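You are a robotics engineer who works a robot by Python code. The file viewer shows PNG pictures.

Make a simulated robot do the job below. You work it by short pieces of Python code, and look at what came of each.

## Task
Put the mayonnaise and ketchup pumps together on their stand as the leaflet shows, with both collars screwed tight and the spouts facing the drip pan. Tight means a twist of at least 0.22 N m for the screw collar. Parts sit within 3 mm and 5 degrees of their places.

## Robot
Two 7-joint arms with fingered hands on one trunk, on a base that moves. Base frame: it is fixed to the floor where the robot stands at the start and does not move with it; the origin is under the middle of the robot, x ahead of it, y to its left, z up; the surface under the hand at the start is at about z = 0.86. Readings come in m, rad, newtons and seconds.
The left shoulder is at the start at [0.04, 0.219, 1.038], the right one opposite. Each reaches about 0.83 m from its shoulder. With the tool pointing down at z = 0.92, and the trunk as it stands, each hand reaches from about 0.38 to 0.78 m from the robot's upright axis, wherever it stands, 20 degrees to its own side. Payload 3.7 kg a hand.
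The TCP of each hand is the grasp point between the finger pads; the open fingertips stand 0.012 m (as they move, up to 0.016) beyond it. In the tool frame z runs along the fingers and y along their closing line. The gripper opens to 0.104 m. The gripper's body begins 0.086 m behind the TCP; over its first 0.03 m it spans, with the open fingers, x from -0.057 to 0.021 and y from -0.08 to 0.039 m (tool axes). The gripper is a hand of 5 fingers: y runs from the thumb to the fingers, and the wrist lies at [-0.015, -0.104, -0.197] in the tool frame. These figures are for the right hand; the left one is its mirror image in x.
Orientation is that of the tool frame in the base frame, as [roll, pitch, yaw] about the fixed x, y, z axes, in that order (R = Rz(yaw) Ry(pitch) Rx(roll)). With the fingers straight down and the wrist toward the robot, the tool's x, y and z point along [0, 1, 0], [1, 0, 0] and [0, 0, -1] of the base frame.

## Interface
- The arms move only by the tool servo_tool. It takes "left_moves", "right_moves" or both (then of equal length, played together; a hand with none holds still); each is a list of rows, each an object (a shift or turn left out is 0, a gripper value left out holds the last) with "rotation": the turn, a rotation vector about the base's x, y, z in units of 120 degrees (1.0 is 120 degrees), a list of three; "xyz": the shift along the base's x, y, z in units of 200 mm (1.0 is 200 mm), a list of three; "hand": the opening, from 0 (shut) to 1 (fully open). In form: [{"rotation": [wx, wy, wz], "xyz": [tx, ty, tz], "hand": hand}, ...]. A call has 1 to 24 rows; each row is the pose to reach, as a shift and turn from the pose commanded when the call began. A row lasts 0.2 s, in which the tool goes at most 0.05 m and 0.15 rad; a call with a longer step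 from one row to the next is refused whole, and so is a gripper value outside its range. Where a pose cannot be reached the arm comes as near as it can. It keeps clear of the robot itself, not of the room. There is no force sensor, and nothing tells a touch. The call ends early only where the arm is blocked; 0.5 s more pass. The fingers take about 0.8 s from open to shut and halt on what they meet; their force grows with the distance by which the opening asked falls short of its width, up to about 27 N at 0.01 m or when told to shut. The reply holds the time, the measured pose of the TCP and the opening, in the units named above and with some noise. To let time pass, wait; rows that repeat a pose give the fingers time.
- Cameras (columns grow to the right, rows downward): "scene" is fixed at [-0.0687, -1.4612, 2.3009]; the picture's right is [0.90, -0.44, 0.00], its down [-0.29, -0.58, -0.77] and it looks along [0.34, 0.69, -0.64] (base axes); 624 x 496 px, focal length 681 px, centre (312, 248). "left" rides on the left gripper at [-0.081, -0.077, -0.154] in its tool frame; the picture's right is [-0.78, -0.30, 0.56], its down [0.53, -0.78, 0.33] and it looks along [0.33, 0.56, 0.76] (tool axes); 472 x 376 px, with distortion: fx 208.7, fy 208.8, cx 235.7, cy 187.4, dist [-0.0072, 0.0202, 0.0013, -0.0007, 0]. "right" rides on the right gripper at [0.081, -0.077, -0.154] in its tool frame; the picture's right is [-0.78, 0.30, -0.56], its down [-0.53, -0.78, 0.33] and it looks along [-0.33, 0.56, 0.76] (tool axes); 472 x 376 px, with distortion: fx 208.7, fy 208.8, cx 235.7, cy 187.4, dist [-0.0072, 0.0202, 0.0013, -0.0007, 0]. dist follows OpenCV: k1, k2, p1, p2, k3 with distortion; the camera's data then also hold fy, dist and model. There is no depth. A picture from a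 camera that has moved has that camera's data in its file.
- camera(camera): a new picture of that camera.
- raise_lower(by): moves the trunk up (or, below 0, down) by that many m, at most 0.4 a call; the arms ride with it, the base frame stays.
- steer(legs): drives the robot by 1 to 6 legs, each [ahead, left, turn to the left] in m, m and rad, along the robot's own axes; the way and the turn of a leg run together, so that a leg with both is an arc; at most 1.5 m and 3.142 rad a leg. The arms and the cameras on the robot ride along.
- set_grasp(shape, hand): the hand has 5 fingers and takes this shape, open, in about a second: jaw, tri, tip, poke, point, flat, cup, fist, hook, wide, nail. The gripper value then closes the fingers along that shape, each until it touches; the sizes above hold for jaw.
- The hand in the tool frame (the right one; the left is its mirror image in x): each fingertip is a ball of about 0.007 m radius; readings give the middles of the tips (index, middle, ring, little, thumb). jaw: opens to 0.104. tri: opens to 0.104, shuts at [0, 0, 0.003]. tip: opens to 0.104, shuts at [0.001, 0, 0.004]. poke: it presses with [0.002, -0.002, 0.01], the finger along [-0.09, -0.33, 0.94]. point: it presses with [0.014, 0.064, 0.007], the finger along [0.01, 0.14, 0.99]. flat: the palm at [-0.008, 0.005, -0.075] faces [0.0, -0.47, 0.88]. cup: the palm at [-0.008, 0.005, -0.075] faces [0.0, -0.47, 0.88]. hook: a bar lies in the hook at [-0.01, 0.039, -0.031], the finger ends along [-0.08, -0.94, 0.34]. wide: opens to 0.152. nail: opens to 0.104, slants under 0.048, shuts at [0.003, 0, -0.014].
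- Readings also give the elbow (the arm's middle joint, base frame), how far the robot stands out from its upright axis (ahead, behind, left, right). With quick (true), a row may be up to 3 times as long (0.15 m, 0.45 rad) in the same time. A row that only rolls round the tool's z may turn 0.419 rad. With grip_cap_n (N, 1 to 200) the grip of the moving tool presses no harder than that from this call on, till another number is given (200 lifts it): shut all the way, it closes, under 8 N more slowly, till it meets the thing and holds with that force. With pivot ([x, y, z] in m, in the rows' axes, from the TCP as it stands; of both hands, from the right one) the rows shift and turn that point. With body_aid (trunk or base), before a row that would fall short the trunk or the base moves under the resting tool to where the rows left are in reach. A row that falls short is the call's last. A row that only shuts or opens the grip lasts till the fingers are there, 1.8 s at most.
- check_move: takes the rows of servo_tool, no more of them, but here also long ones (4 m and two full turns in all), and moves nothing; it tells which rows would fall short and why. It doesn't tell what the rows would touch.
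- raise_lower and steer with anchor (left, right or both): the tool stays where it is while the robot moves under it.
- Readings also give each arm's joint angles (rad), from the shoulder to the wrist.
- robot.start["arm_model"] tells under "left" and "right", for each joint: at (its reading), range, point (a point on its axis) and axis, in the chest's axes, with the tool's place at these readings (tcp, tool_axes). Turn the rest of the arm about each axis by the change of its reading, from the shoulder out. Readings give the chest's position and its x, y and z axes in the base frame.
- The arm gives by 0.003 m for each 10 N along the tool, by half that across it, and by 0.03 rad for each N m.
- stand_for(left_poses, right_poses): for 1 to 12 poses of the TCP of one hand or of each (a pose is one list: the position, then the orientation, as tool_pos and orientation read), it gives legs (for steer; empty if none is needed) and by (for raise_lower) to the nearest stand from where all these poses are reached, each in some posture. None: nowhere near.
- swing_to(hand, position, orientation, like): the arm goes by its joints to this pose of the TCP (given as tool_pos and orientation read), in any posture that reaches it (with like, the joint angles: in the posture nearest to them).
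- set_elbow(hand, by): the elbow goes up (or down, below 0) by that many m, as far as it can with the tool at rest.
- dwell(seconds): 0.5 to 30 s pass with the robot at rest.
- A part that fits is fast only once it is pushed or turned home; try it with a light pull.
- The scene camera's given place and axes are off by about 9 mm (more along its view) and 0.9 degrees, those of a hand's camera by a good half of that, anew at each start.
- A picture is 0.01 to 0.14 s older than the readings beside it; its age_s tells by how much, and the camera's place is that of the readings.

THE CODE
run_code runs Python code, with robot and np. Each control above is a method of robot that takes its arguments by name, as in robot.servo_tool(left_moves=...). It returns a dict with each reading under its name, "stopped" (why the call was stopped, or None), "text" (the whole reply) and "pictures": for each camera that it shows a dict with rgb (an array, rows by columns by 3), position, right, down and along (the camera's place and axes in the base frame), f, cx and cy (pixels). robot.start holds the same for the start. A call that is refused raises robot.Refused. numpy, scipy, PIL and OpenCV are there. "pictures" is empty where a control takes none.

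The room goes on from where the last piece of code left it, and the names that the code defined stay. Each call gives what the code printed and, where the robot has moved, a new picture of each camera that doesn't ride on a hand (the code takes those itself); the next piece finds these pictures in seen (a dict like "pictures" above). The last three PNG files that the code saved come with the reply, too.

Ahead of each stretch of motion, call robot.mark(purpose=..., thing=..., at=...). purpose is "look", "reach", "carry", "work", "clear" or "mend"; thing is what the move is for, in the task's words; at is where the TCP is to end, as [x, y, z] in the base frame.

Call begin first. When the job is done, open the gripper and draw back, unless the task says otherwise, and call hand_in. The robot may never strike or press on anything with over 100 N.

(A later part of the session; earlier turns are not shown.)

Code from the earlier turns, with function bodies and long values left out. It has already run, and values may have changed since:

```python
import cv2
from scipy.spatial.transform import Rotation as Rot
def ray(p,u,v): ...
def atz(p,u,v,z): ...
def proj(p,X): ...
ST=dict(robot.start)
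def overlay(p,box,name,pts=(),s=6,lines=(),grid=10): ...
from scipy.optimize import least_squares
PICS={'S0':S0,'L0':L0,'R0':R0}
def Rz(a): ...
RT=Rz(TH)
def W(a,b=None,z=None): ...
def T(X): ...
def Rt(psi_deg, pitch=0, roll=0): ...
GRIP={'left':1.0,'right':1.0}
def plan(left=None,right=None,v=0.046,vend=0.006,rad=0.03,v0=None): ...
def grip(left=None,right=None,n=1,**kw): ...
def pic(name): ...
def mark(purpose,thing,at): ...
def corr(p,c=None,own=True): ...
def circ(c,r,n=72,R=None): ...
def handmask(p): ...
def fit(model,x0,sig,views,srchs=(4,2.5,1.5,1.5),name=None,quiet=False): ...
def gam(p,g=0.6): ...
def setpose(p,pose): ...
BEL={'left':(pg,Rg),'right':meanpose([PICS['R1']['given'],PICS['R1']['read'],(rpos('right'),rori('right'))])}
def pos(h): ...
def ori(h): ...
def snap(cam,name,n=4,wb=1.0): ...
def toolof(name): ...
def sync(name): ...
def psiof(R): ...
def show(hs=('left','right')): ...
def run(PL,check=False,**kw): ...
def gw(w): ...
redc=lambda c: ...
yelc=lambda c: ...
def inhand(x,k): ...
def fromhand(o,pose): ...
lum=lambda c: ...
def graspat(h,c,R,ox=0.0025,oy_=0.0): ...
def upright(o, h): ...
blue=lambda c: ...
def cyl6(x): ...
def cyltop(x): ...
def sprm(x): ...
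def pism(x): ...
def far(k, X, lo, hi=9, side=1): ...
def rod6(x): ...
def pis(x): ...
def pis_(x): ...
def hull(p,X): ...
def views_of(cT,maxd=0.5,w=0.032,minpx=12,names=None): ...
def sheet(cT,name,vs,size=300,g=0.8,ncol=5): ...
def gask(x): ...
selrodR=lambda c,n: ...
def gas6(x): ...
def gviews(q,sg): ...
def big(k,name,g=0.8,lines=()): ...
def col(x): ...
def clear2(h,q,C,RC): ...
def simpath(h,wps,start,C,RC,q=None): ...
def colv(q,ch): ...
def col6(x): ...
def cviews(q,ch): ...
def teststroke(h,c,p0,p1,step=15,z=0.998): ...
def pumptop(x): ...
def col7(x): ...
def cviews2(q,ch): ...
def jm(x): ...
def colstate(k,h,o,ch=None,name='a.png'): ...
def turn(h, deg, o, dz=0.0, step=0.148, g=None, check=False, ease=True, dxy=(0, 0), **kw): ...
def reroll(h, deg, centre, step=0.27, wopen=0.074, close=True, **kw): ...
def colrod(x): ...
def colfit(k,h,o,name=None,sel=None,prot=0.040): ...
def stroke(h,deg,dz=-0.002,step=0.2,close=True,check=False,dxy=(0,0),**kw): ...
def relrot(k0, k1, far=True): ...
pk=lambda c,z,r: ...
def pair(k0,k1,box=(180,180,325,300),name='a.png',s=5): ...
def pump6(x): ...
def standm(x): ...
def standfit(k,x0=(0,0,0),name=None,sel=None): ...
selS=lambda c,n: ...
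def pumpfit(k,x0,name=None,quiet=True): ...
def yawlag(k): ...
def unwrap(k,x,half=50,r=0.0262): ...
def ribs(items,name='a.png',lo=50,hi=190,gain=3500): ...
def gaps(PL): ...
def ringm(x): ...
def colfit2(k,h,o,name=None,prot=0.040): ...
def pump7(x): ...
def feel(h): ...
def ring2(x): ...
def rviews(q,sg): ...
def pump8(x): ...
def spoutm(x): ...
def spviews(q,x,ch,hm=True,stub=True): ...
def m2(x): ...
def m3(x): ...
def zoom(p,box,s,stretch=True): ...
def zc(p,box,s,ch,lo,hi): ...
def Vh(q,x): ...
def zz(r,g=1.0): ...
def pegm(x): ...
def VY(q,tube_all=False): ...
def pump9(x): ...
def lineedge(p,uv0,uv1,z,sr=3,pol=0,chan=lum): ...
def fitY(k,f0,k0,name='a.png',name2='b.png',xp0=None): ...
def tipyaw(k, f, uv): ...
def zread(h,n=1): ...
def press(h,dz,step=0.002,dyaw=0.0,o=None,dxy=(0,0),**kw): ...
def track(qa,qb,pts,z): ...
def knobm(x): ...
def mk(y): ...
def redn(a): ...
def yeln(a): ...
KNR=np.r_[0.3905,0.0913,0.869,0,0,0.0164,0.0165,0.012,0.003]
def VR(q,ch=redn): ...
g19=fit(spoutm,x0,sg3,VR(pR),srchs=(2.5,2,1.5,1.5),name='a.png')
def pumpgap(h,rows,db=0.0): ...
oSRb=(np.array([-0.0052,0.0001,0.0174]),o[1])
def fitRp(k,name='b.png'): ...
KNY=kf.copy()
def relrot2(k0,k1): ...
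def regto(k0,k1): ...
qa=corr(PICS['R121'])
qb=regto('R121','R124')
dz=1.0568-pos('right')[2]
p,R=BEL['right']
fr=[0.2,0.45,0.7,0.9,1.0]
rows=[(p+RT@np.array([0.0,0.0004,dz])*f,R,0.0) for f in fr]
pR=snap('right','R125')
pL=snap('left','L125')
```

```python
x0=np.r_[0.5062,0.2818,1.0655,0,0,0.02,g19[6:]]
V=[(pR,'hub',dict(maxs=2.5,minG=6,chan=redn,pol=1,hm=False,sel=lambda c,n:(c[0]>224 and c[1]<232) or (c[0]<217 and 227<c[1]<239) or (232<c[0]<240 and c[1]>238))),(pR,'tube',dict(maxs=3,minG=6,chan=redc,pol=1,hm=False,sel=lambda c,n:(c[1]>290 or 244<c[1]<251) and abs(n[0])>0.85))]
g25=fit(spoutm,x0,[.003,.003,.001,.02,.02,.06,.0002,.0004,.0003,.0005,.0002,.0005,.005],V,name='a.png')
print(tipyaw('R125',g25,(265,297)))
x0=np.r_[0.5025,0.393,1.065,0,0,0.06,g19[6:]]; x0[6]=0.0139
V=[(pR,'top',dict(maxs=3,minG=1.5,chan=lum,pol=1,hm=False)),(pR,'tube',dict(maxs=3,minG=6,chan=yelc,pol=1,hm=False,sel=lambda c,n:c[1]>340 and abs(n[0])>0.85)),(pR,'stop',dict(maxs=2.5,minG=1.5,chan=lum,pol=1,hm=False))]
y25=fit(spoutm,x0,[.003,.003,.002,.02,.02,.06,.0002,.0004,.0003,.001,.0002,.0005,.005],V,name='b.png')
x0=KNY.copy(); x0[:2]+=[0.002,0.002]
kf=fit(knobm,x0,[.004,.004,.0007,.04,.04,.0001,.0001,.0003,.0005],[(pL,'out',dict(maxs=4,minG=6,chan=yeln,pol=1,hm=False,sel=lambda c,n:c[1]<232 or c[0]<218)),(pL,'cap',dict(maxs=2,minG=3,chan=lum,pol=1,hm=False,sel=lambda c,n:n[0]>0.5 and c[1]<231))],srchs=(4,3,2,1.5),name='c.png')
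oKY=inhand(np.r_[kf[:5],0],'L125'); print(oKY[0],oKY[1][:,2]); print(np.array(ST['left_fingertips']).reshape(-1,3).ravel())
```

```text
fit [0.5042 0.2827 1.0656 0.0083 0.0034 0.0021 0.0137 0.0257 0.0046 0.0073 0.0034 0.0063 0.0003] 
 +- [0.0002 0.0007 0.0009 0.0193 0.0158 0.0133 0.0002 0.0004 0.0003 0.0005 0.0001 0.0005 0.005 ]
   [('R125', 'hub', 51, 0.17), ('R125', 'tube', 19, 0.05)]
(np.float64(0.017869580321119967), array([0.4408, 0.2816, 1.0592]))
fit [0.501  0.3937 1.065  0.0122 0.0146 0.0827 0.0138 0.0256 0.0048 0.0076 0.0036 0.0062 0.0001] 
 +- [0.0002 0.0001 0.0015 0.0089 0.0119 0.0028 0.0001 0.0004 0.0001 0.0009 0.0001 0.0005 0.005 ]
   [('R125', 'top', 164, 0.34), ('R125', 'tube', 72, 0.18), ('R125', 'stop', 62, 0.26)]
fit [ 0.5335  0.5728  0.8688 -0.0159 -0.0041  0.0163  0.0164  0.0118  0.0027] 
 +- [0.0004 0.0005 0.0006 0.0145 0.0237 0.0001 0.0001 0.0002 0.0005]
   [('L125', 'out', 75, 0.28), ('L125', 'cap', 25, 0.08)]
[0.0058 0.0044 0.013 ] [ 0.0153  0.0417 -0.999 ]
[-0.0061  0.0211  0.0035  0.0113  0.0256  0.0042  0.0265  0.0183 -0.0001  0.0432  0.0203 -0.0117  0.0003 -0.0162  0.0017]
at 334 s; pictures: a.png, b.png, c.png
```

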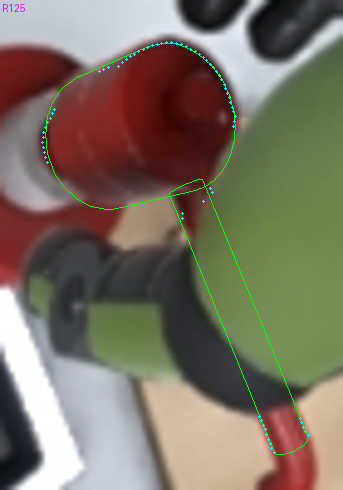

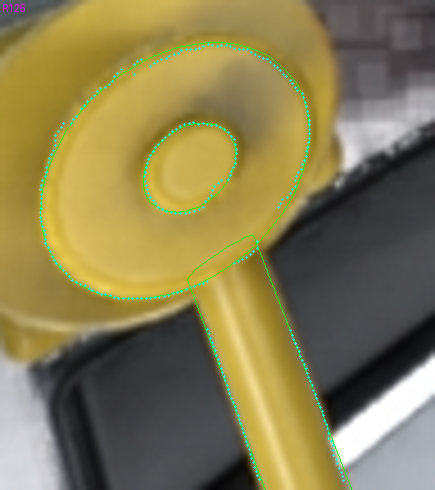

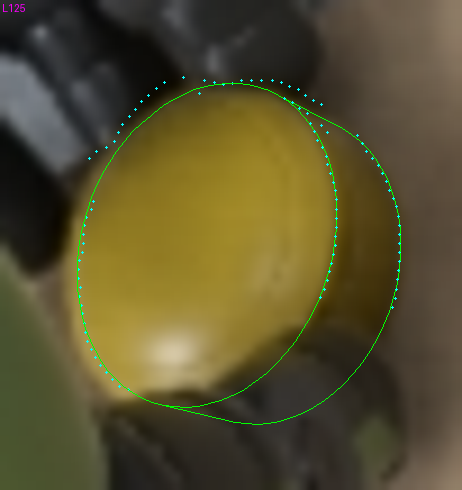

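```python
print('yellow tube edges',lineedge(pR,(105.5,342),(118,374),1.0587,chan=yelc),lineedge(pR,(119.5,333),(134.5,374),1.0587,chan=yelc))
sync('L125'); sync('R125')
k=kf.copy(); k[3:5]*=0.3; oKY=inhand(np.r_[k[:5],0],'L125')
def knobgoal(h,o,tgt,dpsi=0.0):
    R=ori(h); Ro=R@o[1]; R2=Rz(np.deg2rad(dpsi))@Rot.from_rotvec(np.cross(Ro[:,2],[0,0,1.])).as_matrix()@R; return W(tgt)-R2@o[0],R2
hovL,RL4=knobgoal('left',oKY,(0.5025,0.3935,1.115),-20); print(T(hovL),psiof(RL4),RT.T@RL4[:,2])
RRk=Rt(-45,2.5); hovR=graspat('right',W(KNR[0],KNR[1],0.93),RRk,0.0045)
pl=T(pos('left')); pr=T(pos('right'))
PL=plan(left=[(W(pl[0],pl[1],0.935),None,None),(W(0.525,0.535,1.13),Rt(5,2.4),None),(hovL,RL4,None)],
        right=[(W(pr[0],pr[1],1.118),None,None),(W(0.44,0.155,1.10),Rt(-46,1),gw(0.052)),(hovR+[0,0,0.03],RRk,gw(0.052)),(hovR,RRk,gw(0.052))],v0=0.012)
print(len(PL['left']),gaps(PL)); run(PL,check=True)
for a,b in zip(PL['left'],PL['right']): print(T(a[0]),round(psiof(a[1])),T(b[0]))
print(pumpgap('left',PL['left'])); print(pumpgap('left',PL['left'],-0.111)); print(pumpgap('right',PL['right']+[(hovR+[0,0,-0.048],RRk,0.5)],-0.111))
```

```text
yellow tube edges (array([0.4711, 0.3952]), np.float64(0.05407656004739625), np.float64(4.360267874427138e-05)) (array([0.4684, 0.3875]), np.float64(0.055859740095385746), np.float64(8.527982424443745e-05))
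[0.497  0.3881 1.1278] -4.883750058761812 [ 0.0418  0.0003 -0.9991]
12 [0.089, 0.091, 0.112, 0.095, 0.099, 0.117, 0.131, 0.131, 0.138, 0.147, 0.147, 0.14]
12 rows: in reach
[0.5302 0.5659 0.8994] 15 [0.5099 0.2864 1.0748]
[0.5301 0.5651 0.9306] 15 [0.5082 0.2832 1.1046]
[0.5292 0.5601 0.9719] 13 [0.4909 0.2506 1.1131]
[0.5281 0.5535 1.0136] 11 [0.4716 0.2143 1.1081]
[0.527  0.5469 1.0553] 9 [0.4522 0.178  1.103 ]
[0.5259 0.5402 1.0969] 7 [0.4346 0.1482 1.0823]
[0.5215 0.5169 1.1283] 4 [0.4222 0.1318 1.0463]
[0.5138 0.476  1.1291] 1 [0.4104 0.1164 1.0106]
[0.5072 0.4416 1.1286] -1 [0.4007 0.1036 0.9808]
[0.5023 0.4155 1.1282] -3 [0.3954 0.0967 0.9567]
[0.4989 0.3977 1.1279] -4 [0.3937 0.0945 0.9395]
[0.497  0.3881 1.1278] -5 [0.3937 0.0945 0.93  ]
[(0.031, 25, 0.03), (0.037, 25, 0.03), (0.059, 25, 0.03), (0.09, 25, 0.03), (0.112, 38, 0.016), (0.117, 38, 0.016), (0.11, 38, 0.016), (0.083, 38, 0.016), (0.064, 38, 0.016), (0.052, 38, 0.016), (0.047, 38, 0.016), (0.046, 38, 0.016)]
[(0.131, 25, 0.03), (0.139, 25, 0.03), (0.148, 25, 0.03), (0.164, 25, 0.03), (0.188, 25, 0.03), (0.216, 25, 0.03), (0.211, 38, 0.016), (0.177, 38, 0.016), (0.147, 30, 0.015), (0.122, 30, 0.015), (0.105, 30, 0.015), (0.097, 30, 0.015)]
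[(0.024, 38, 0.016), (0.037, 38, 0.016), (0.034, 38, 0.016), (0.034, 38, 0.016), (0.054, 38, 0.016), (0.075, 38, 0.016), (0.093, 38, 0.016), (0.084, 25, 0.03), (0.064, 25, 0.03), (0.051, 25, 0.03), (0.043, 25, 0.03), (0.039, 25, 0.03), (0.034, 25, 0.03)]
at 334 s; pictures: scene
```

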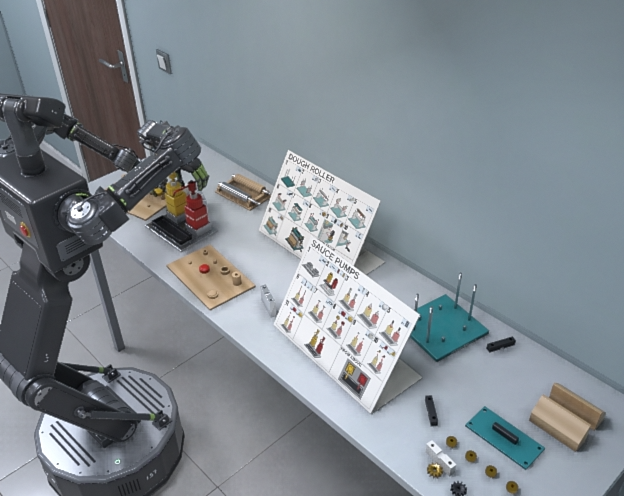

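```python
mark('carry','yellow knob',hovL)
run(PL); show()
pL=snap('left','L126'); pR=snap('right','R126'); big('L126','l.png'); big('R126','r.png')
print(np.array(ST['left_fingertips']).reshape(-1,3)[[0,1,4]].ravel())
```

```text
left T [0.4981 0.3876 1.1254] psi -5.11 tilt [ 2.38 -0.1 ] read-cmd [ 1.  -0.4 -2.4] [-2.  0. -4.] w 0.0289 elb [0.286 0.688 1.362] q [ 2.05  0.55 -1.84  1.97  1.25 -1.21  1.38]
right T [0.3936 0.0922 0.9276] psi -44.71 tilt [ 1.94 -1.67] read-cmd [-0.1 -2.3 -2.4] [ 1. -3.  5.] w 0.051 elb [ 0.325 -0.086  1.277] q [ 1.78  0.68 -2.31  2.35 -2.28  1.62 -0.51]
t 337.3 base [0.0098 0.303 ] hd 3.1 chest z 1.2356
L126 cam-cmd [ 0.4 -2.3 -1.9] [-3. -1. -6.] read-cmd [ 1.  -0.4 -2.4] [-2.  0. -4.]
R126 cam-cmd [ 0.2 -1.7 -1.3] [ 2. -3.  3.] read-cmd [-0.1 -2.3 -2.4] [ 1. -3.  5.]
[-0.0061  0.0211  0.0035  0.011   0.0251  0.003  -0.0018 -0.0157  0.0017]
at 337 s; pictures: scene, l.png, r.png
```

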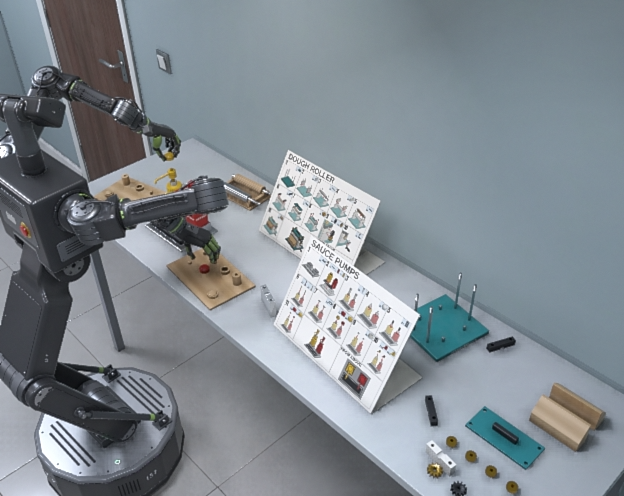

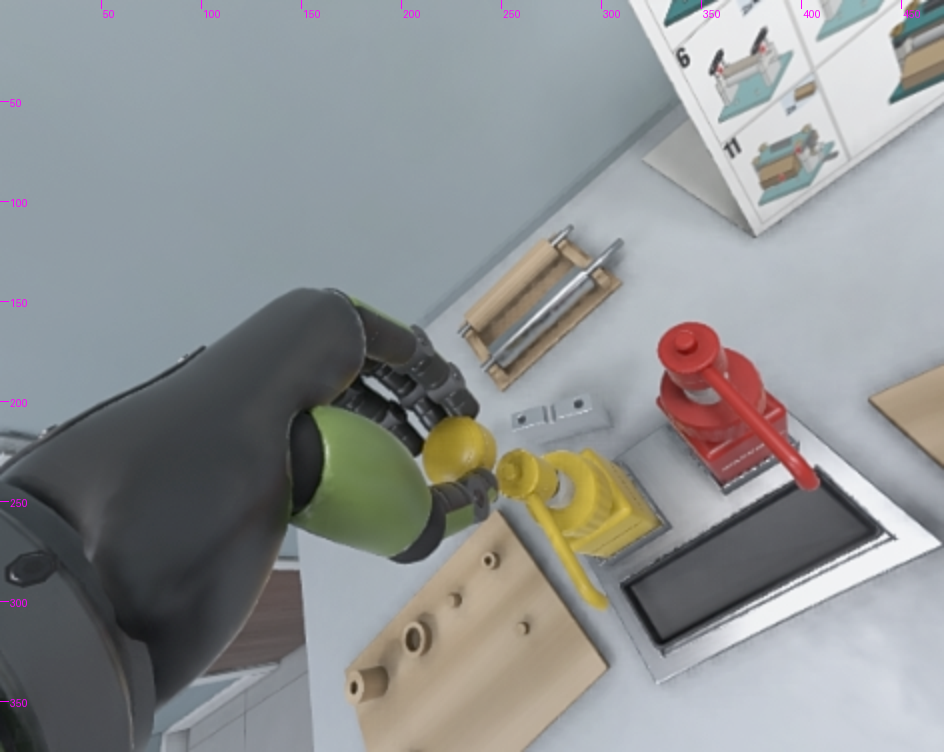

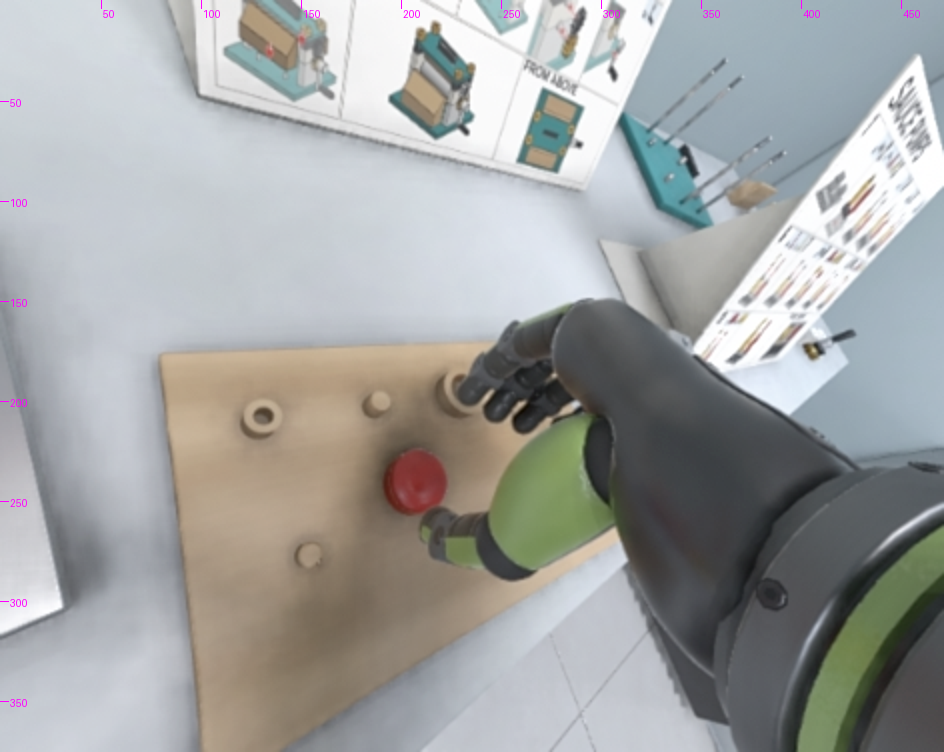

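```python
x0=np.r_[fromhand(oKY,toolof('L126'))[:5],kf[5:]]
def VK(q): return [(q,'out',dict(maxs=3,minG=4,chan=yelc,pol=1,hm=False,sel=lambda c,n:(c[1]<232 and c[0]<240) or c[0]<222)),(q,'out',dict(maxs=3,minG=6,chan=yeln,pol=1,hm=False,sel=lambda c,n:c[1]<229 and c[0]>=240)),(q,'cap',dict(maxs=2,minG=2,chan=lum,pol=1,hm=False,sel=lambda c,n:n[0]>0.5 and c[1]<231,w=0.6))]
k26=fit(knobm,x0,[.003,.003,.0006,.04,.04,.0001,.0001,.0003,.0005],VK(pL),srchs=(3,2,1.5,1.5),name='a.png')
o=inhand(np.r_[k26[:5],0],'L126'); print(o[0],o[1][:,2],'| before',oKY[0],oKY[1][:,2])
pair('L125','L126',(205,200,290,270),'b.png',s=10)
x0=np.r_[0.5025,0.3935,1.065,0,0,0.06,0.0139,0.0253,0.0047,0.0073,0.0035,0.0063,0.0]
overlay(gam(pL,1.0),(240,215,310,310),'c.png',s=10,lines=[circ(W(0.5025,0.3935,1.065),0.0139),circ(W(0.5025,0.3935,1.0723),0.0047),circ(W(0.5025,0.3935,1.04),0.0139)])
```

```text
fit [ 0.5026  0.3936  1.1138  0.0373 -0.0036  0.0163  0.0165  0.012   0.0028] 
 +- [0.0004 0.0003 0.0005 0.0184 0.0242 0.0001 0.0001 0.0002 0.0005]
   [('L126', 'out', 63, 0.17), ('L126', 'out', 19, 0.15), ('L126', 'cap', 21, 0.39)]
[0.0068 0.004  0.0128] [-0.0353  0.0418 -0.9985] | before [0.0058 0.0044 0.013 ] [ 0.0039  0.0416 -0.9991]
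at 337 s; pictures: a.png, b.png, c.png
```

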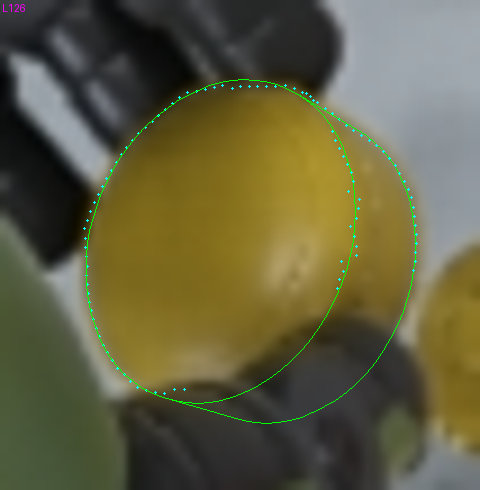

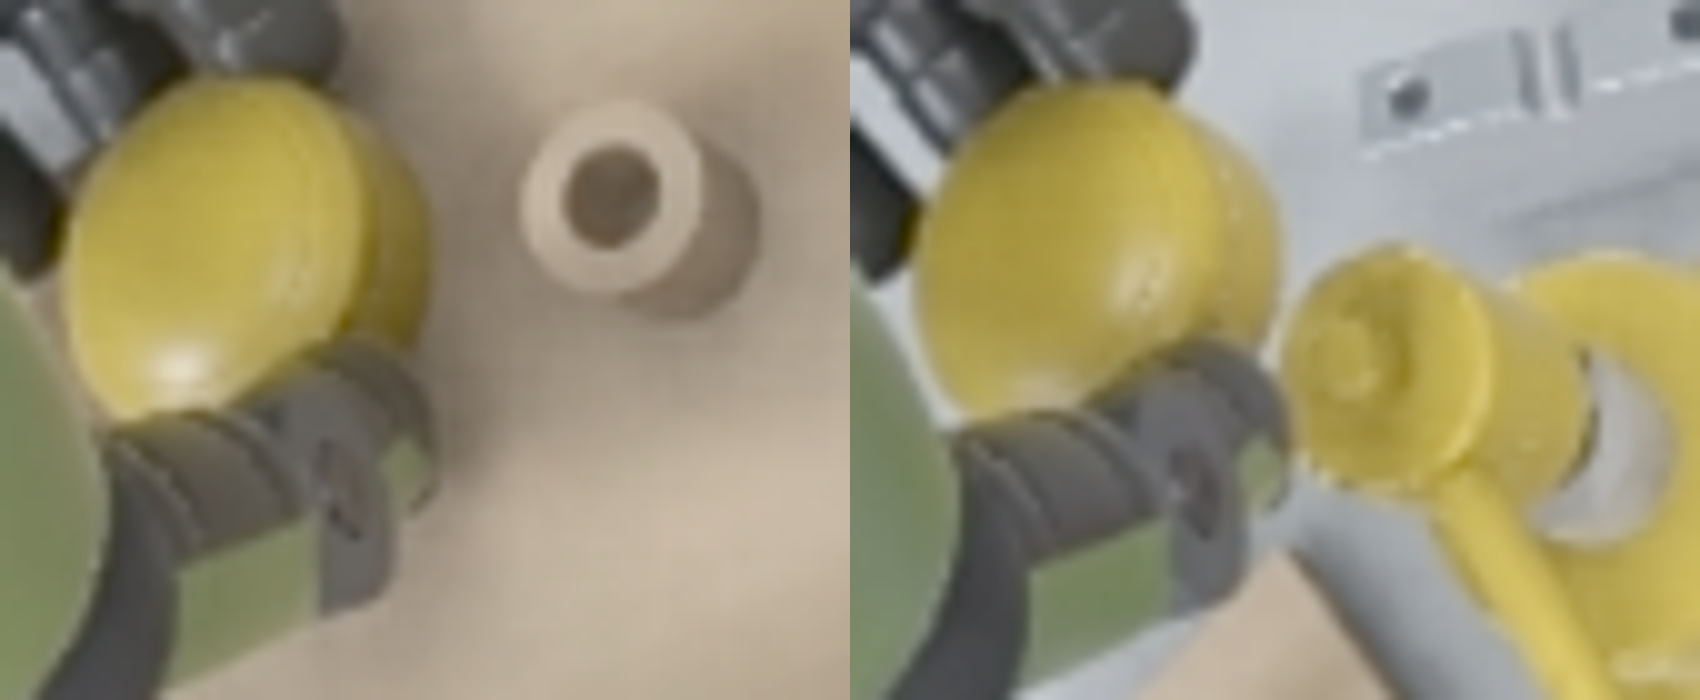

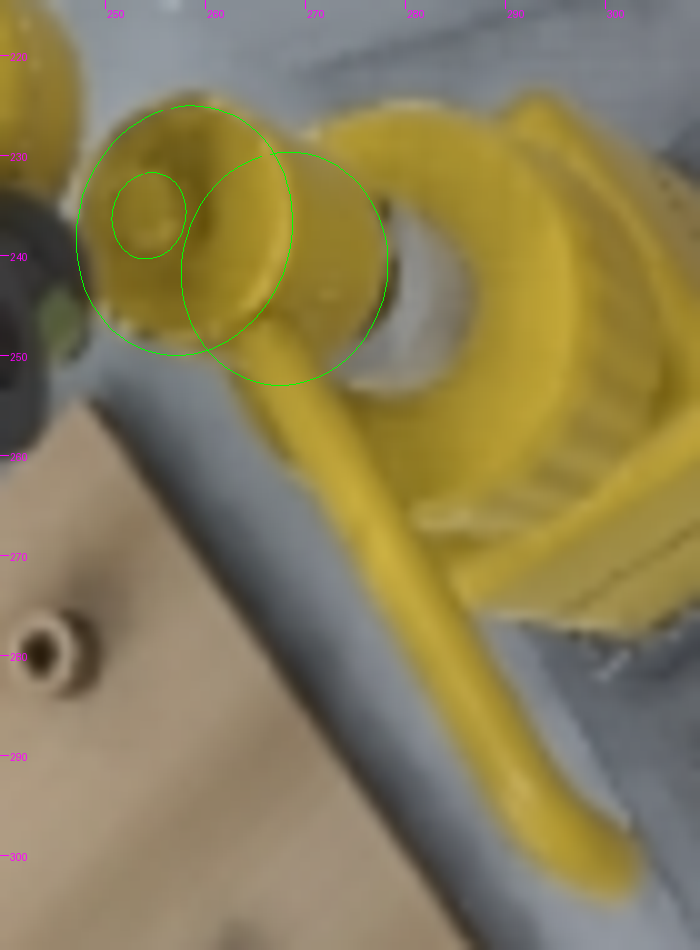

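```python
V=[(pL,'hub',dict(maxs=2.5,minG=5,chan=yelc,pol=1,hm=False,sel=lambda c,n:(c[0]<269 and c[1]<234) or (250<c[0]<260 and c[1]>243) or (c[0]>273 and 236<c[1]<251))),
   (pL,'top',dict(maxs=2,minG=2,chan=lum,pol=1,hm=False,sel=lambda c,n:n[0]>0.6 and c[1]<245,w=0.5)),
   (pL,'stub',dict(maxs=2,minG=1.5,chan=lum,pol=-1,hm=False,sel=lambda c,n:n[0]>0.6,w=0.5)),
   (pL,'tube',dict(maxs=3,minG=5,chan=yelc,pol=1,hm=False,sel=lambda c,n:abs(n[0])>0.7 and (c[1]>278 or (n[0]<0 and c[1]>264))))]
y26=fit(spoutm,x0,[.003,.003,.0007,.02,.02,.06,.0002,.0004,.0003,.0005,.0002,.0005,.005],V,name='a.png')
STY=T(W(y26[:3])+0.0073*(RT@Rot.from_rotvec(y26[3:6]).as_matrix())[:,2]); print('stub top',STY)
x0r=np.r_[0.5055,0.282,1.0655,0,0,0.01,0.0139,0.0253,0.0047,0.0073,0.0035,0.0063,0.0]
V=[(pL,'hub',dict(maxs=3,minG=6,chan=redc,pol=1,hm=False,sel=lambda c,n:(c[0]<357 and c[1]<174) or (c[0]<334 and c[1]<184))),(pL,'tube',dict(maxs=3,minG=6,chan=redc,pol=1,hm=False,sel=lambda c,n:c[0]>394 and abs(n@[0.65,0.76])<0.25)),(pL,'tube',dict(maxs=2,minG=1.5,chan=lum,pol=0,hm=False,sel=lambda c,n:355<c[0]<394 and abs(n@[0.65,0.76])<0.25,w=0.5))]
r26=fit(spoutm,x0r,[.004,.004,.0007,.02,.02,.06,.0002,.0004,.0003,.0005,.0002,.0005,.005],V,srchs=(4,3,2,1.5),name='b.png')
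print('stand',lineedge(pL,(335,338),(462,276),0.865),lineedge(pL,(338,321),(436,269),0.882))
kr=fit(knobm,KNR,[.004,.004,.0007,.002,.002,.0002,.0002,.0003,.0005],[(pR,'out',dict(maxs=4,minG=6,chan=redn,pol=1))],srchs=(4,3,2,1.5),name='c.png')
```

```text
fit [ 0.5034  0.393   1.065   0.005  -0.0042  0.0617  0.0139  0.0253  0.0046  0.0073  0.0035  0.0062  0.    ] 
 +- [0.0003 0.0003 0.0006 0.0153 0.0151 0.0073 0.0001 0.0004 0.0003 0.0005 0.0001 0.0005 0.005 ]
   [('L126', 'hub', 54, 0.11), ('L126', 'top', 18, 0.2), ('L126', 'stub', 7, 0.24), ('L126', 'tube', 45, 0.04)]
stub top [0.5033 0.3929 1.0723]
fit [ 0.5069  0.2816  1.0655 -0.0025 -0.0003 -0.0204  0.0139  0.0253  0.0047  0.0073  0.0036  0.0063 -0.0001] 
 +- [0.0005 0.0002 0.0007 0.0191 0.0196 0.0046 0.0001 0.0004 0.0003 0.0005 0.0001 0.0005 0.005 ]
   [('L126', 'hub', 47, 0.04), ('L126', 'tube', 5, 0.13), ('L126', 'tube', 78, 0.19)]
stand (array([0.3921, 0.3191]), np.float64(0.03432123558893707), np.float64(0.00012105868786836458)) (array([0.4077, 0.3215]), np.float64(0.034876288486399565), np.float64(0.000125602878453052))
fit [ 0.3895  0.0906  0.8689  0.     -0.      0.0164  0.0164  0.0119  0.003 ] 
 +- [0.0001 0.0004 0.0007 0.002  0.002  0.0002 0.0002 0.0003 0.0005]
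   [('R126', 'out', 77, 0.09)]
at 337 s; pictures: a.png, b.png, c.png
```

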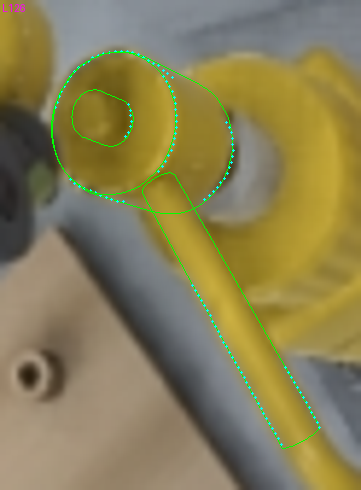

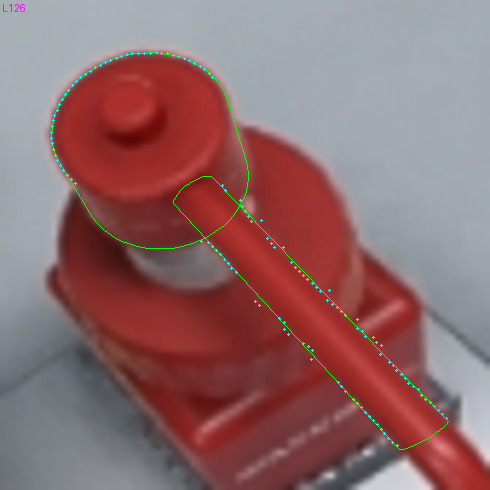

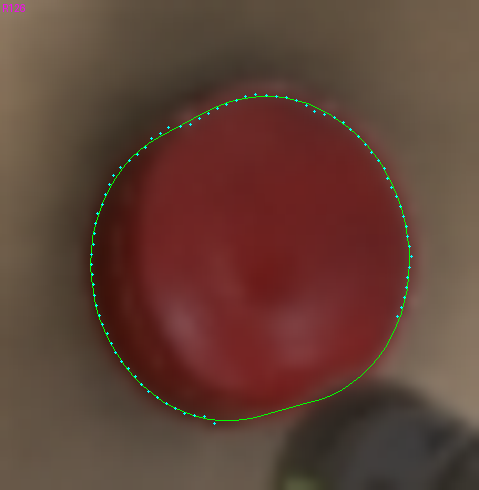

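```python
sync('L126'); sync('R126'); KNR=kr.copy()
ax=np.array([-0.008,0.0417,-1.0]); ax/=np.linalg.norm(ax); Rk=Rot.from_rotvec(np.cross(oKY[1][:,2],ax)).as_matrix()@oKY[1]
oKY2=(np.array([0.0062,0.0042,0.0129]),Rk)
gL,RL5=knobgoal('left',oKY2,STY+[0,0,0.004]); print(T(gL),psiof(RL5),RT.T@RL5[:,2])
gR=graspat('right',W(KNR[0],KNR[1],0.8825),RRk,0.005,0.001); print(T(gR))
PL=plan(left=[(gL+[0,0,0.012],RL5,None),(gL,RL5,None)],right=[(gR+[0,0,0.02],RRk,None),(gR,RRk,None)],v=0.014,vend=0.004,rad=0.005)
print(gaps(PL))
mark('carry','yellow knob',gL)
run(PL); show(); pL=snap('left','L127'); pR=snap('right','R127')
print(np.array(ST['left_fingertips']).reshape(-1,3)[[0,1,4]].ravel())
overlay(gam(pL,1.0),(205,195,305,310),'a.png',s=8); overlay(gam(pR,1.0),(190,180,280,280),'b.png',s=8)
```

```text
[0.4981 0.3873 1.0891] -5.04293362238415 [ 0.0408 -0.0116 -0.9991]
[0.3923 0.0949 0.8825]
[0.14, 0.14, 0.141, 0.141]
left T [0.4971 0.3878 1.0862] psi -5.11 tilt [ 2.38 -0.1 ] read-cmd [-1.   0.5 -2.9] [10. -1. -1.] w 0.0282 elb [0.293 0.686 1.345] q [ 1.99  0.54 -1.9   2.    1.15 -1.17  1.46]
right T [0.3902 0.0957 0.8841] psi -44.77 tilt [ 1.89 -1.56] read-cmd [-2.1  0.8  1.6] [ 4. -2.  4.] w 0.0508 elb [ 0.333 -0.08   1.236] q [ 1.62  0.66 -2.3   2.28 -2.39  1.63 -0.48]
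t 338.6 base [0.0098 0.303 ] hd 3.1 chest z 1.2339
L127 cam-cmd [-1.7 -0.1 -0.8] [11. -2. -3.] read-cmd [-1.   0.5 -2.9] [10. -1. -1.]
R127 cam-cmd [-3.1  1.4  1.5] [ 5. -1.  3.] read-cmd [-2.1  0.8  1.6] [ 4. -2.  4.]
[-0.0061  0.0211  0.0035  0.0112  0.0238  0.0021  0.0005 -0.0171  0.0022]
at 339 s; pictures: scene, a.png, b.png
```

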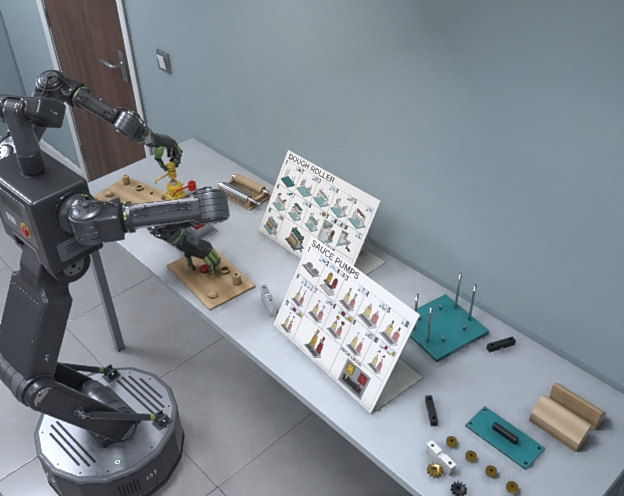

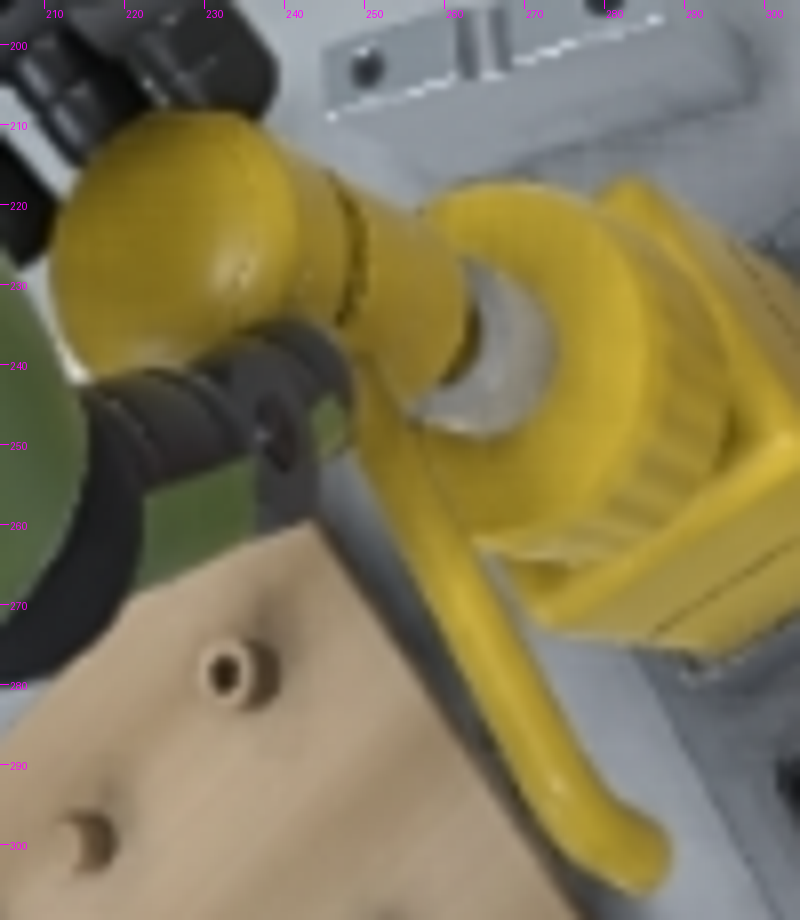

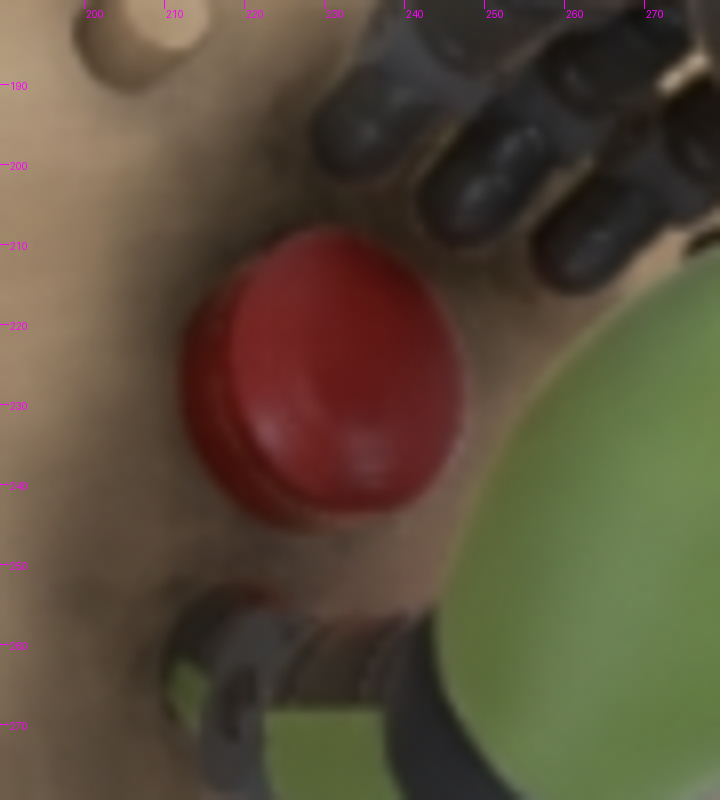

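```python
def fitKY(k,oK,y0,n1='a.png',n2='b.png'):
    q=corr(PICS[k]); x0=np.r_[fromhand(oK,toolof(k))[:5],kf[5:]]
    V=[(q,'out',dict(maxs=3,minG=4,chan=yelc,pol=1,hm=False,sel=lambda c,n:(c[1]<232 and c[0]<244 and c[1]<216) or c[0]<222)),(q,'out',dict(maxs=2,minG=1.5,chan=lum,pol=1,hm=False,sel=lambda c,n:c[0]>=244 and 217<c[1]<234,w=0.6))]
    kk=fit(knobm,x0,[.003,.003,.0005,.02,.02,.0001,.0001,.0003,.0005],V,srchs=(3,2,1.5,1.5),name=n1)
    o=inhand(np.r_[kk[:5],0],k); print('in hand',o[0],o[1][:,2])
    V=[(q,'hub',dict(maxs=2.5,minG=5,chan=yelc,pol=1,hm=False,sel=lambda c,n:(249<c[0]<256 and c[1]<224) or (c[0]>254 and 241<c[1]<247 and n[1]>0))),
       (q,'hub',dict(maxs=2.5,minG=3,chan=lum,pol=1,hm=False,sel=lambda c,n:c[0]>256 and 229<c[1]<242)),
       (q,'tube',dict(maxs=3,minG=5,chan=yelc,pol=1,hm=False,sel=lambda c,n:abs(n[0])>0.7 and (c[1]>275 or (n[0]<0 and c[1]>254))))]
    yy=fit(spoutm,y0,[.003,.003,.0005,.005,.005,.06,.0001,.0002,.0003,.0005,.0001,.0002,.002],V,name=n2)
    print('knob - hub',kk[:3]-yy[:3],'yaw',yy[5]); return kk,o,yy
k27,o27,y27=fitKY('L127',oKY2,y26)
kr=fit(knobm,KNR,[.004,.004,.0007,.002,.002,.0001,.0001,.0003,.0005],[(pR,'out',dict(maxs=4,minG=6,chan=redn,pol=1,hm=False)),(pR,'cap',dict(maxs=2,minG=2,chan=lum,pol=1,hm=False,sel=lambda c,n:n[0]<-0.5))],srchs=(4,3,2,1.5),name='c.png')
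print(inhand(np.r_[kr[:5],0],'R127')[0],T(toolof('R127')[0]),T(toolof('L127')[0]))
```

```text
fit [ 0.5017  0.3937  1.0753  0.0229 -0.0056  0.0163  0.0165  0.012   0.0029] 
 +- [0.0004 0.0003 0.0005 0.0179 0.0183 0.0001 0.0001 0.0003 0.0005]
   [('L127', 'out', 67, 0.14), ('L127', 'out', 17, 0.48)]
in hand [0.0067 0.0035 0.0127] [-0.0243  0.0385 -0.999 ]
fit [ 0.5037  0.393   1.065   0.0049 -0.0045  0.0654  0.0139  0.0253  0.0046  0.0073  0.0035  0.0062  0.0001] 
 +- [0.0003 0.0003 0.0005 0.005  0.005  0.0052 0.0001 0.0002 0.0003 0.0005 0.0001 0.0002 0.002 ]
   [('L127', 'hub', 15, 0.14), ('L127', 'hub', 13, 0.11), ('L127', 'tube', 57, 0.04)]
knob - hub [-0.002   0.0007  0.0103] yaw 0.06538191419958868
fit [ 0.3902  0.0903  0.8687  0.0003 -0.0001  0.0164  0.0163  0.0119  0.0028] 
 +- [0.0001 0.0004 0.0006 0.002  0.002  0.0001 0.0001 0.0002 0.0005]
   [('R127', 'out', 108, 0.17), ('R127', 'cap', 36, 0.1)]
[-0.004   0.0029  0.0149] [0.3906 0.0956 0.8835] [0.4972 0.3874 1.0878]
at 339 s; pictures: a.png, b.png, c.png
```

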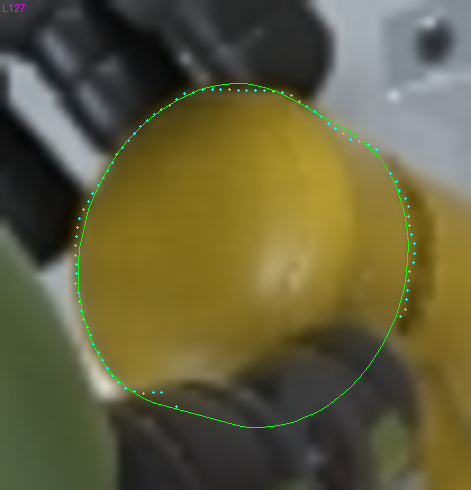

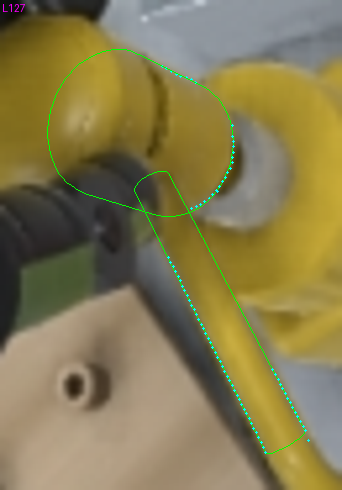

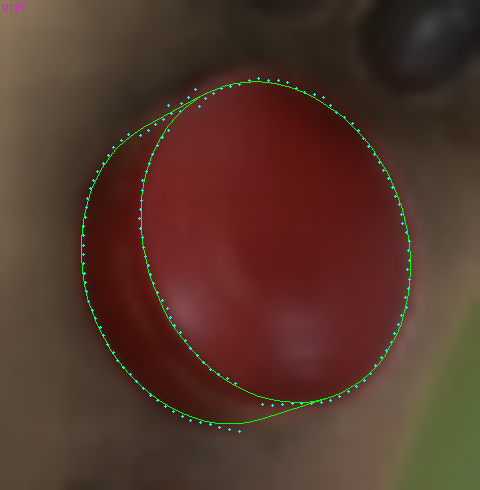

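```python
sync('L127'); sync('R127'); KNR=kr.copy()
p,R=BEL['left']; sh=RT@np.array([0.0017,-0.001,0])
rows=[(p+sh+[0,0,dz],R,0.0) for dz in (-0.0005,-0.0025,-0.005,-0.007)]; rows.append(rows[-1])
pr=pos('right')+0.002*ori('right')[:,1]+0.0008*ori('right')[:,0]+[0,0,-0.0026]; Rr=ori('right')
PL={'left':rows,'right':[(pr,Rr,GRIP['right'])]*2+[(pr,Rr,gw(0.045)),(pr,Rr,gw(0.039)),(pr,Rr,0.0)]}
mark('carry','yellow knob',rows[-1][0])
run(PL,grip_cap_n=20); show(); pL=snap('left','L128',wb=0.3); pR=snap('right','R128')
print(np.array(ST['left_fingertips']).reshape(-1,3)[[0,1,4]].ravel(),np.array(ST['right_fingertips']).reshape(-1,3).ravel())
k28,o28,y28=fitKY('L128',o27,y27)
pair('L127','L128',(205,195,305,310),'a.png',s=8); pair('R127','R128',(190,180,280,280),'c.png',s=7)
x=relrot2('L127','L128')
```

```text
left T [0.4992 0.3874 1.0809] psi -5.11 tilt [ 2.38 -0.1 ] read-cmd [0.4 1.  0.1] [3. 0. 0.] w 0.0269 elb [0.293 0.681 1.343] q [ 1.98  0.53 -1.91  1.99  1.14 -1.16  1.46]
right T [0.3927 0.0934 0.8813] psi -44.88 tilt [ 1.89 -1.56] read-cmd [ 0.2 -1.4  0.3] [ 1. -1. -0.] w 0.0315 elb [ 0.33  -0.082  1.236] q [ 1.62  0.66 -2.31  2.27 -2.4   1.62 -0.49]
t 340.6 base [0.0098 0.303 ] hd 3.1 chest z 1.2339
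L128 cam-cmd [ 1.7 -0.2  2.8] [ 4. -1.  0.] read-cmd [0.4 1.  0.1] [3. 0. 0.]
R128 cam-cmd [ 1.6 -0.7  1.1] [-0. -2. -0.] read-cmd [ 0.2 -1.4  0.3] [ 1. -1. -0.]
[-0.005   0.02    0.0042  0.0112  0.0251  0.0033  0.0005 -0.0167  0.0029] [ 0.0056  0.0221  0.0026 -0.0115  0.0237  0.0039 -0.0271  0.0175 -0.0006 -0.0427  0.0208 -0.0125  0.0014 -0.0171  0.0014]
fit [ 0.5045  0.3929  1.0696  0.0387 -0.0126  0.0163  0.0164  0.0119  0.0029] 
 +- [0.0004 0.0003 0.0005 0.0179 0.0188 0.0001 0.0001 0.0003 0.0005]
   [('L128', 'out', 64, 0.15), ('L128', 'out', 10, 0.62)]
in hand [0.0065 0.0036 0.0127] [-0.0378  0.0331 -0.9987]
fit [ 0.5042  0.3935  1.0651  0.0043 -0.0047  0.0497  0.0139  0.0253  0.0046  0.0073  0.0036  0.0062  0.0001] 
 +- [0.0003 0.0003 0.0005 0.0049 0.0049 0.0053 0.0001 0.0002 0.0003 0.0005 0.0001 0.0002 0.002 ]
   [('L128', 'hub', 13, 0.12), ('L128', 'hub', 11, 0.08), ('L128', 'tube', 65, 0.06)]
knob - hub [ 0.0002 -0.0006  0.0045] yaw 0.04970698118395757
L127 L128 170 shift mm [ 4.11 -1.27 -5.61] rot mrad [1.51 2.28 1.  ] med 0.146
at 341 s; pictures: scene, b.png, a.png, c.png
```

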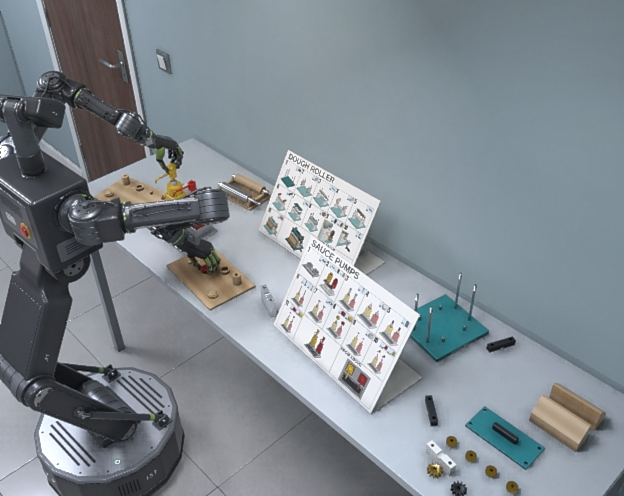

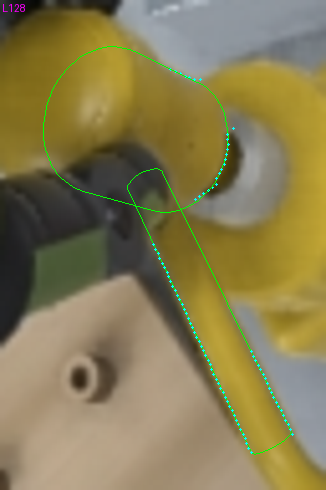

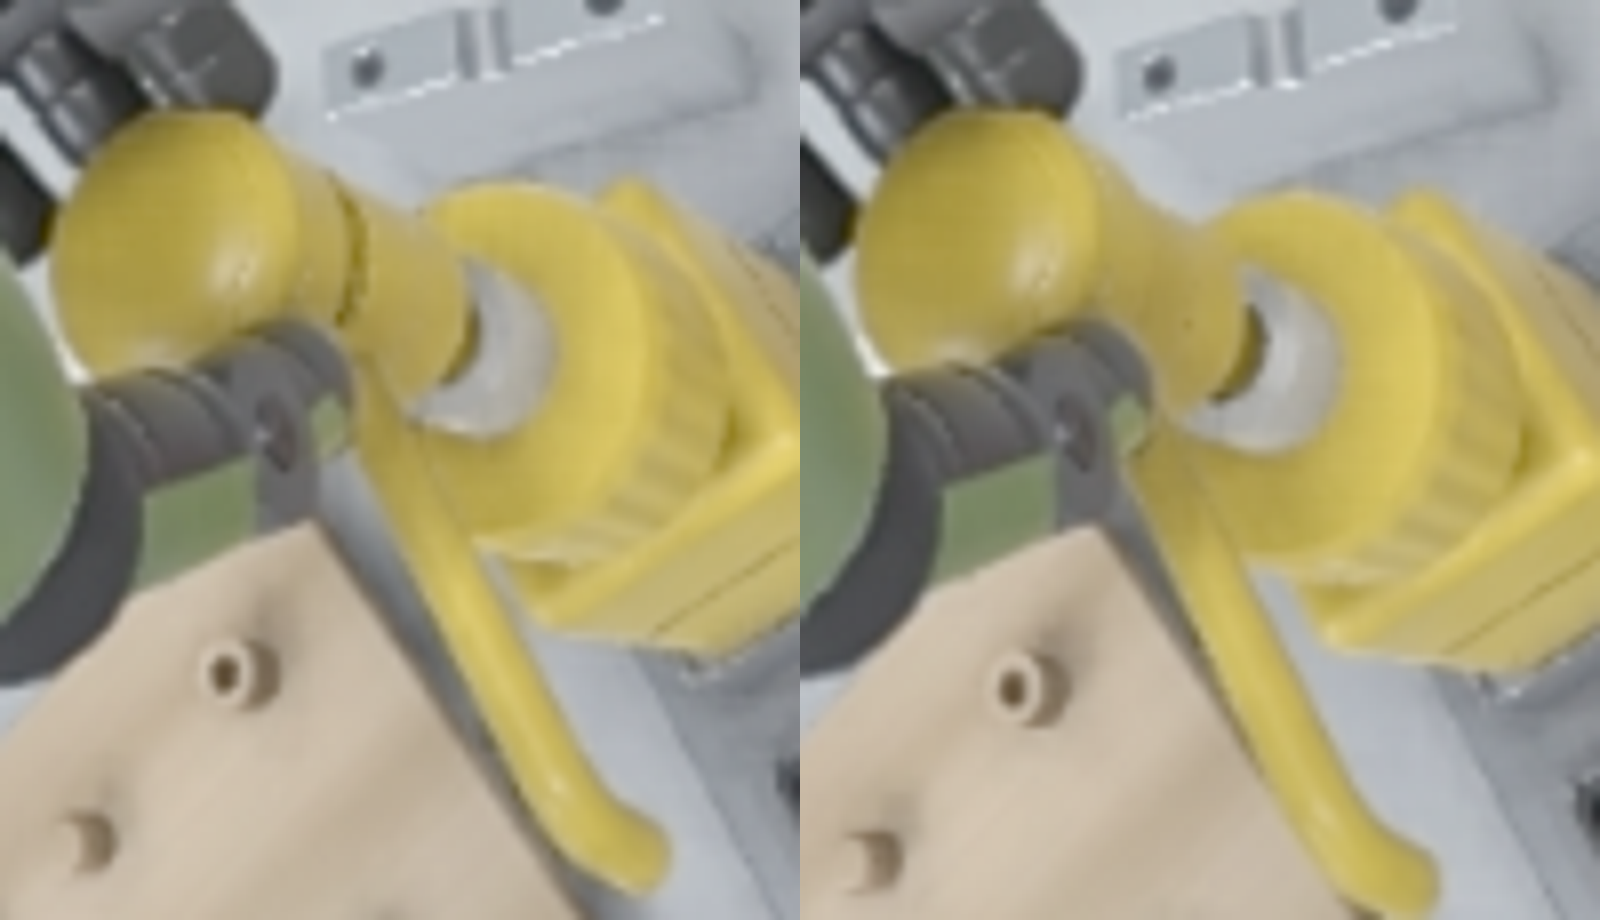

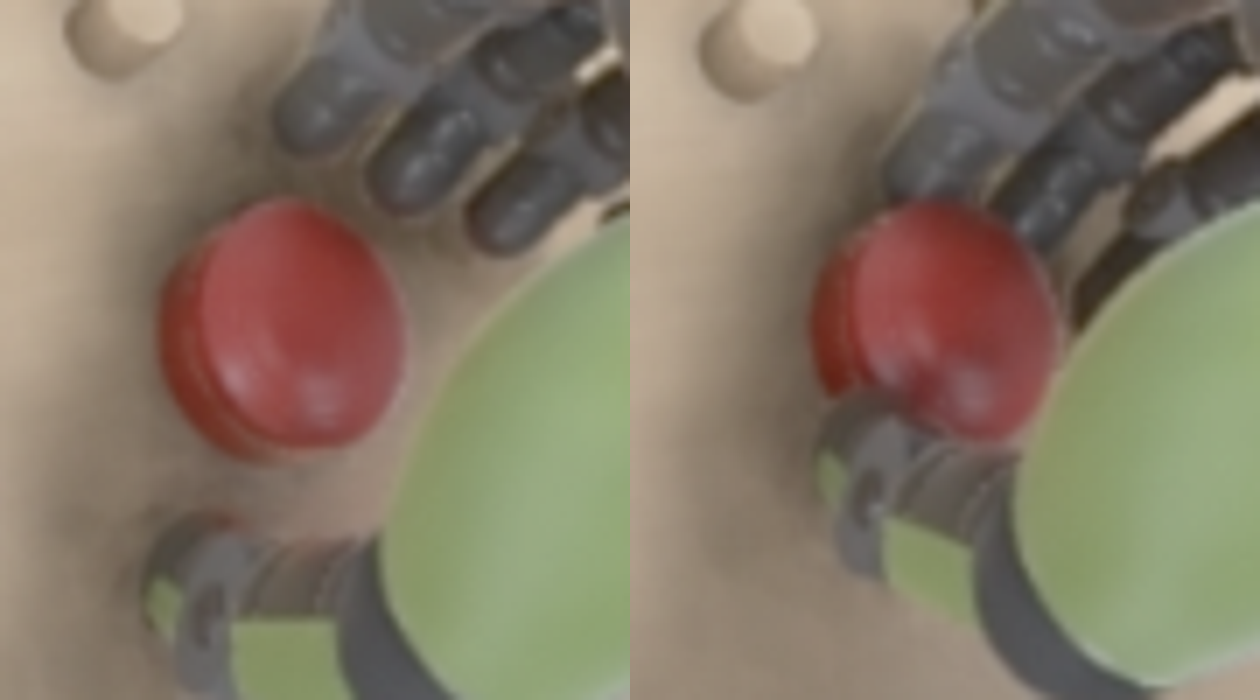

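```python
mark('work','yellow knob',pos('left')+[0,0,-0.0115])
press('left',-0.0115,step=0.0023,dxy=(-0.0012,0.0005)); show(['left']); pL=snap('left','L129',wb=0.0)
print(np.array(ST['left_fingertips']).reshape(-1,3)[[0,1,4]].ravel())
k29,o29,y29=fitKY('L129',o28,y28)
pair('L128','L129',(205,195,305,310),'c.png',s=8); x=relrot2('L128','L129')
```

```text
left T [0.4994 0.3868 1.0764] psi -5.34 tilt [ 2.95 -0.22] read-cmd [ 1.7 -0.1  7.1] [  1. -10.  -4.] w 0.0276 elb [0.296 0.683 1.34 ] q [ 1.96  0.53 -1.91  2.    1.11 -1.16  1.48]
t 341.9 base [0.0098 0.303 ] hd 3.1 chest z 1.2338
L129 cam-cmd [ 1.8 -2.1  8.2] [ 1. -9. -0.] read-cmd [ 1.7 -0.1  7.1] [  1. -10.  -4.]
[-0.0059  0.0199  0.0031  0.0112  0.0251  0.0033  0.0003 -0.0166  0.0017]
fit [ 0.5052  0.3928  1.0648  0.0495 -0.0245  0.0163  0.0165  0.012   0.0028] 
 +- [0.0004 0.0003 0.0005 0.0181 0.0186 0.0001 0.0001 0.0003 0.0005]
   [('L129', 'out', 70, 0.16), ('L129', 'out', 12, 0.74)]
in hand [0.0075 0.0045 0.0124] [-0.0508  0.0314 -0.9982]
fit [ 0.5035  0.3928  1.065   0.0048 -0.005   0.0614  0.0139  0.0253  0.0046  0.0073  0.0035  0.0062  0.0001] 
 +- [0.0004 0.0003 0.0005 0.005  0.0049 0.0059 0.0001 0.0002 0.0003 0.0005 0.0001 0.0002 0.002 ]
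   [('L129', 'hub', 6, 0.34), ('L129', 'hub', 12, 0.15), ('L129', 'tube', 65, 0.05)]
knob - hub [ 0.0017  0.     -0.0002] yaw 0.06139408915855078
L128 L129 179 shift mm [-0.43 -1.47 -4.2 ] rot mrad [-2.47 -6.78 -1.17] med 0.196
at 342 s; pictures: scene, a.png, b.png, c.png
```

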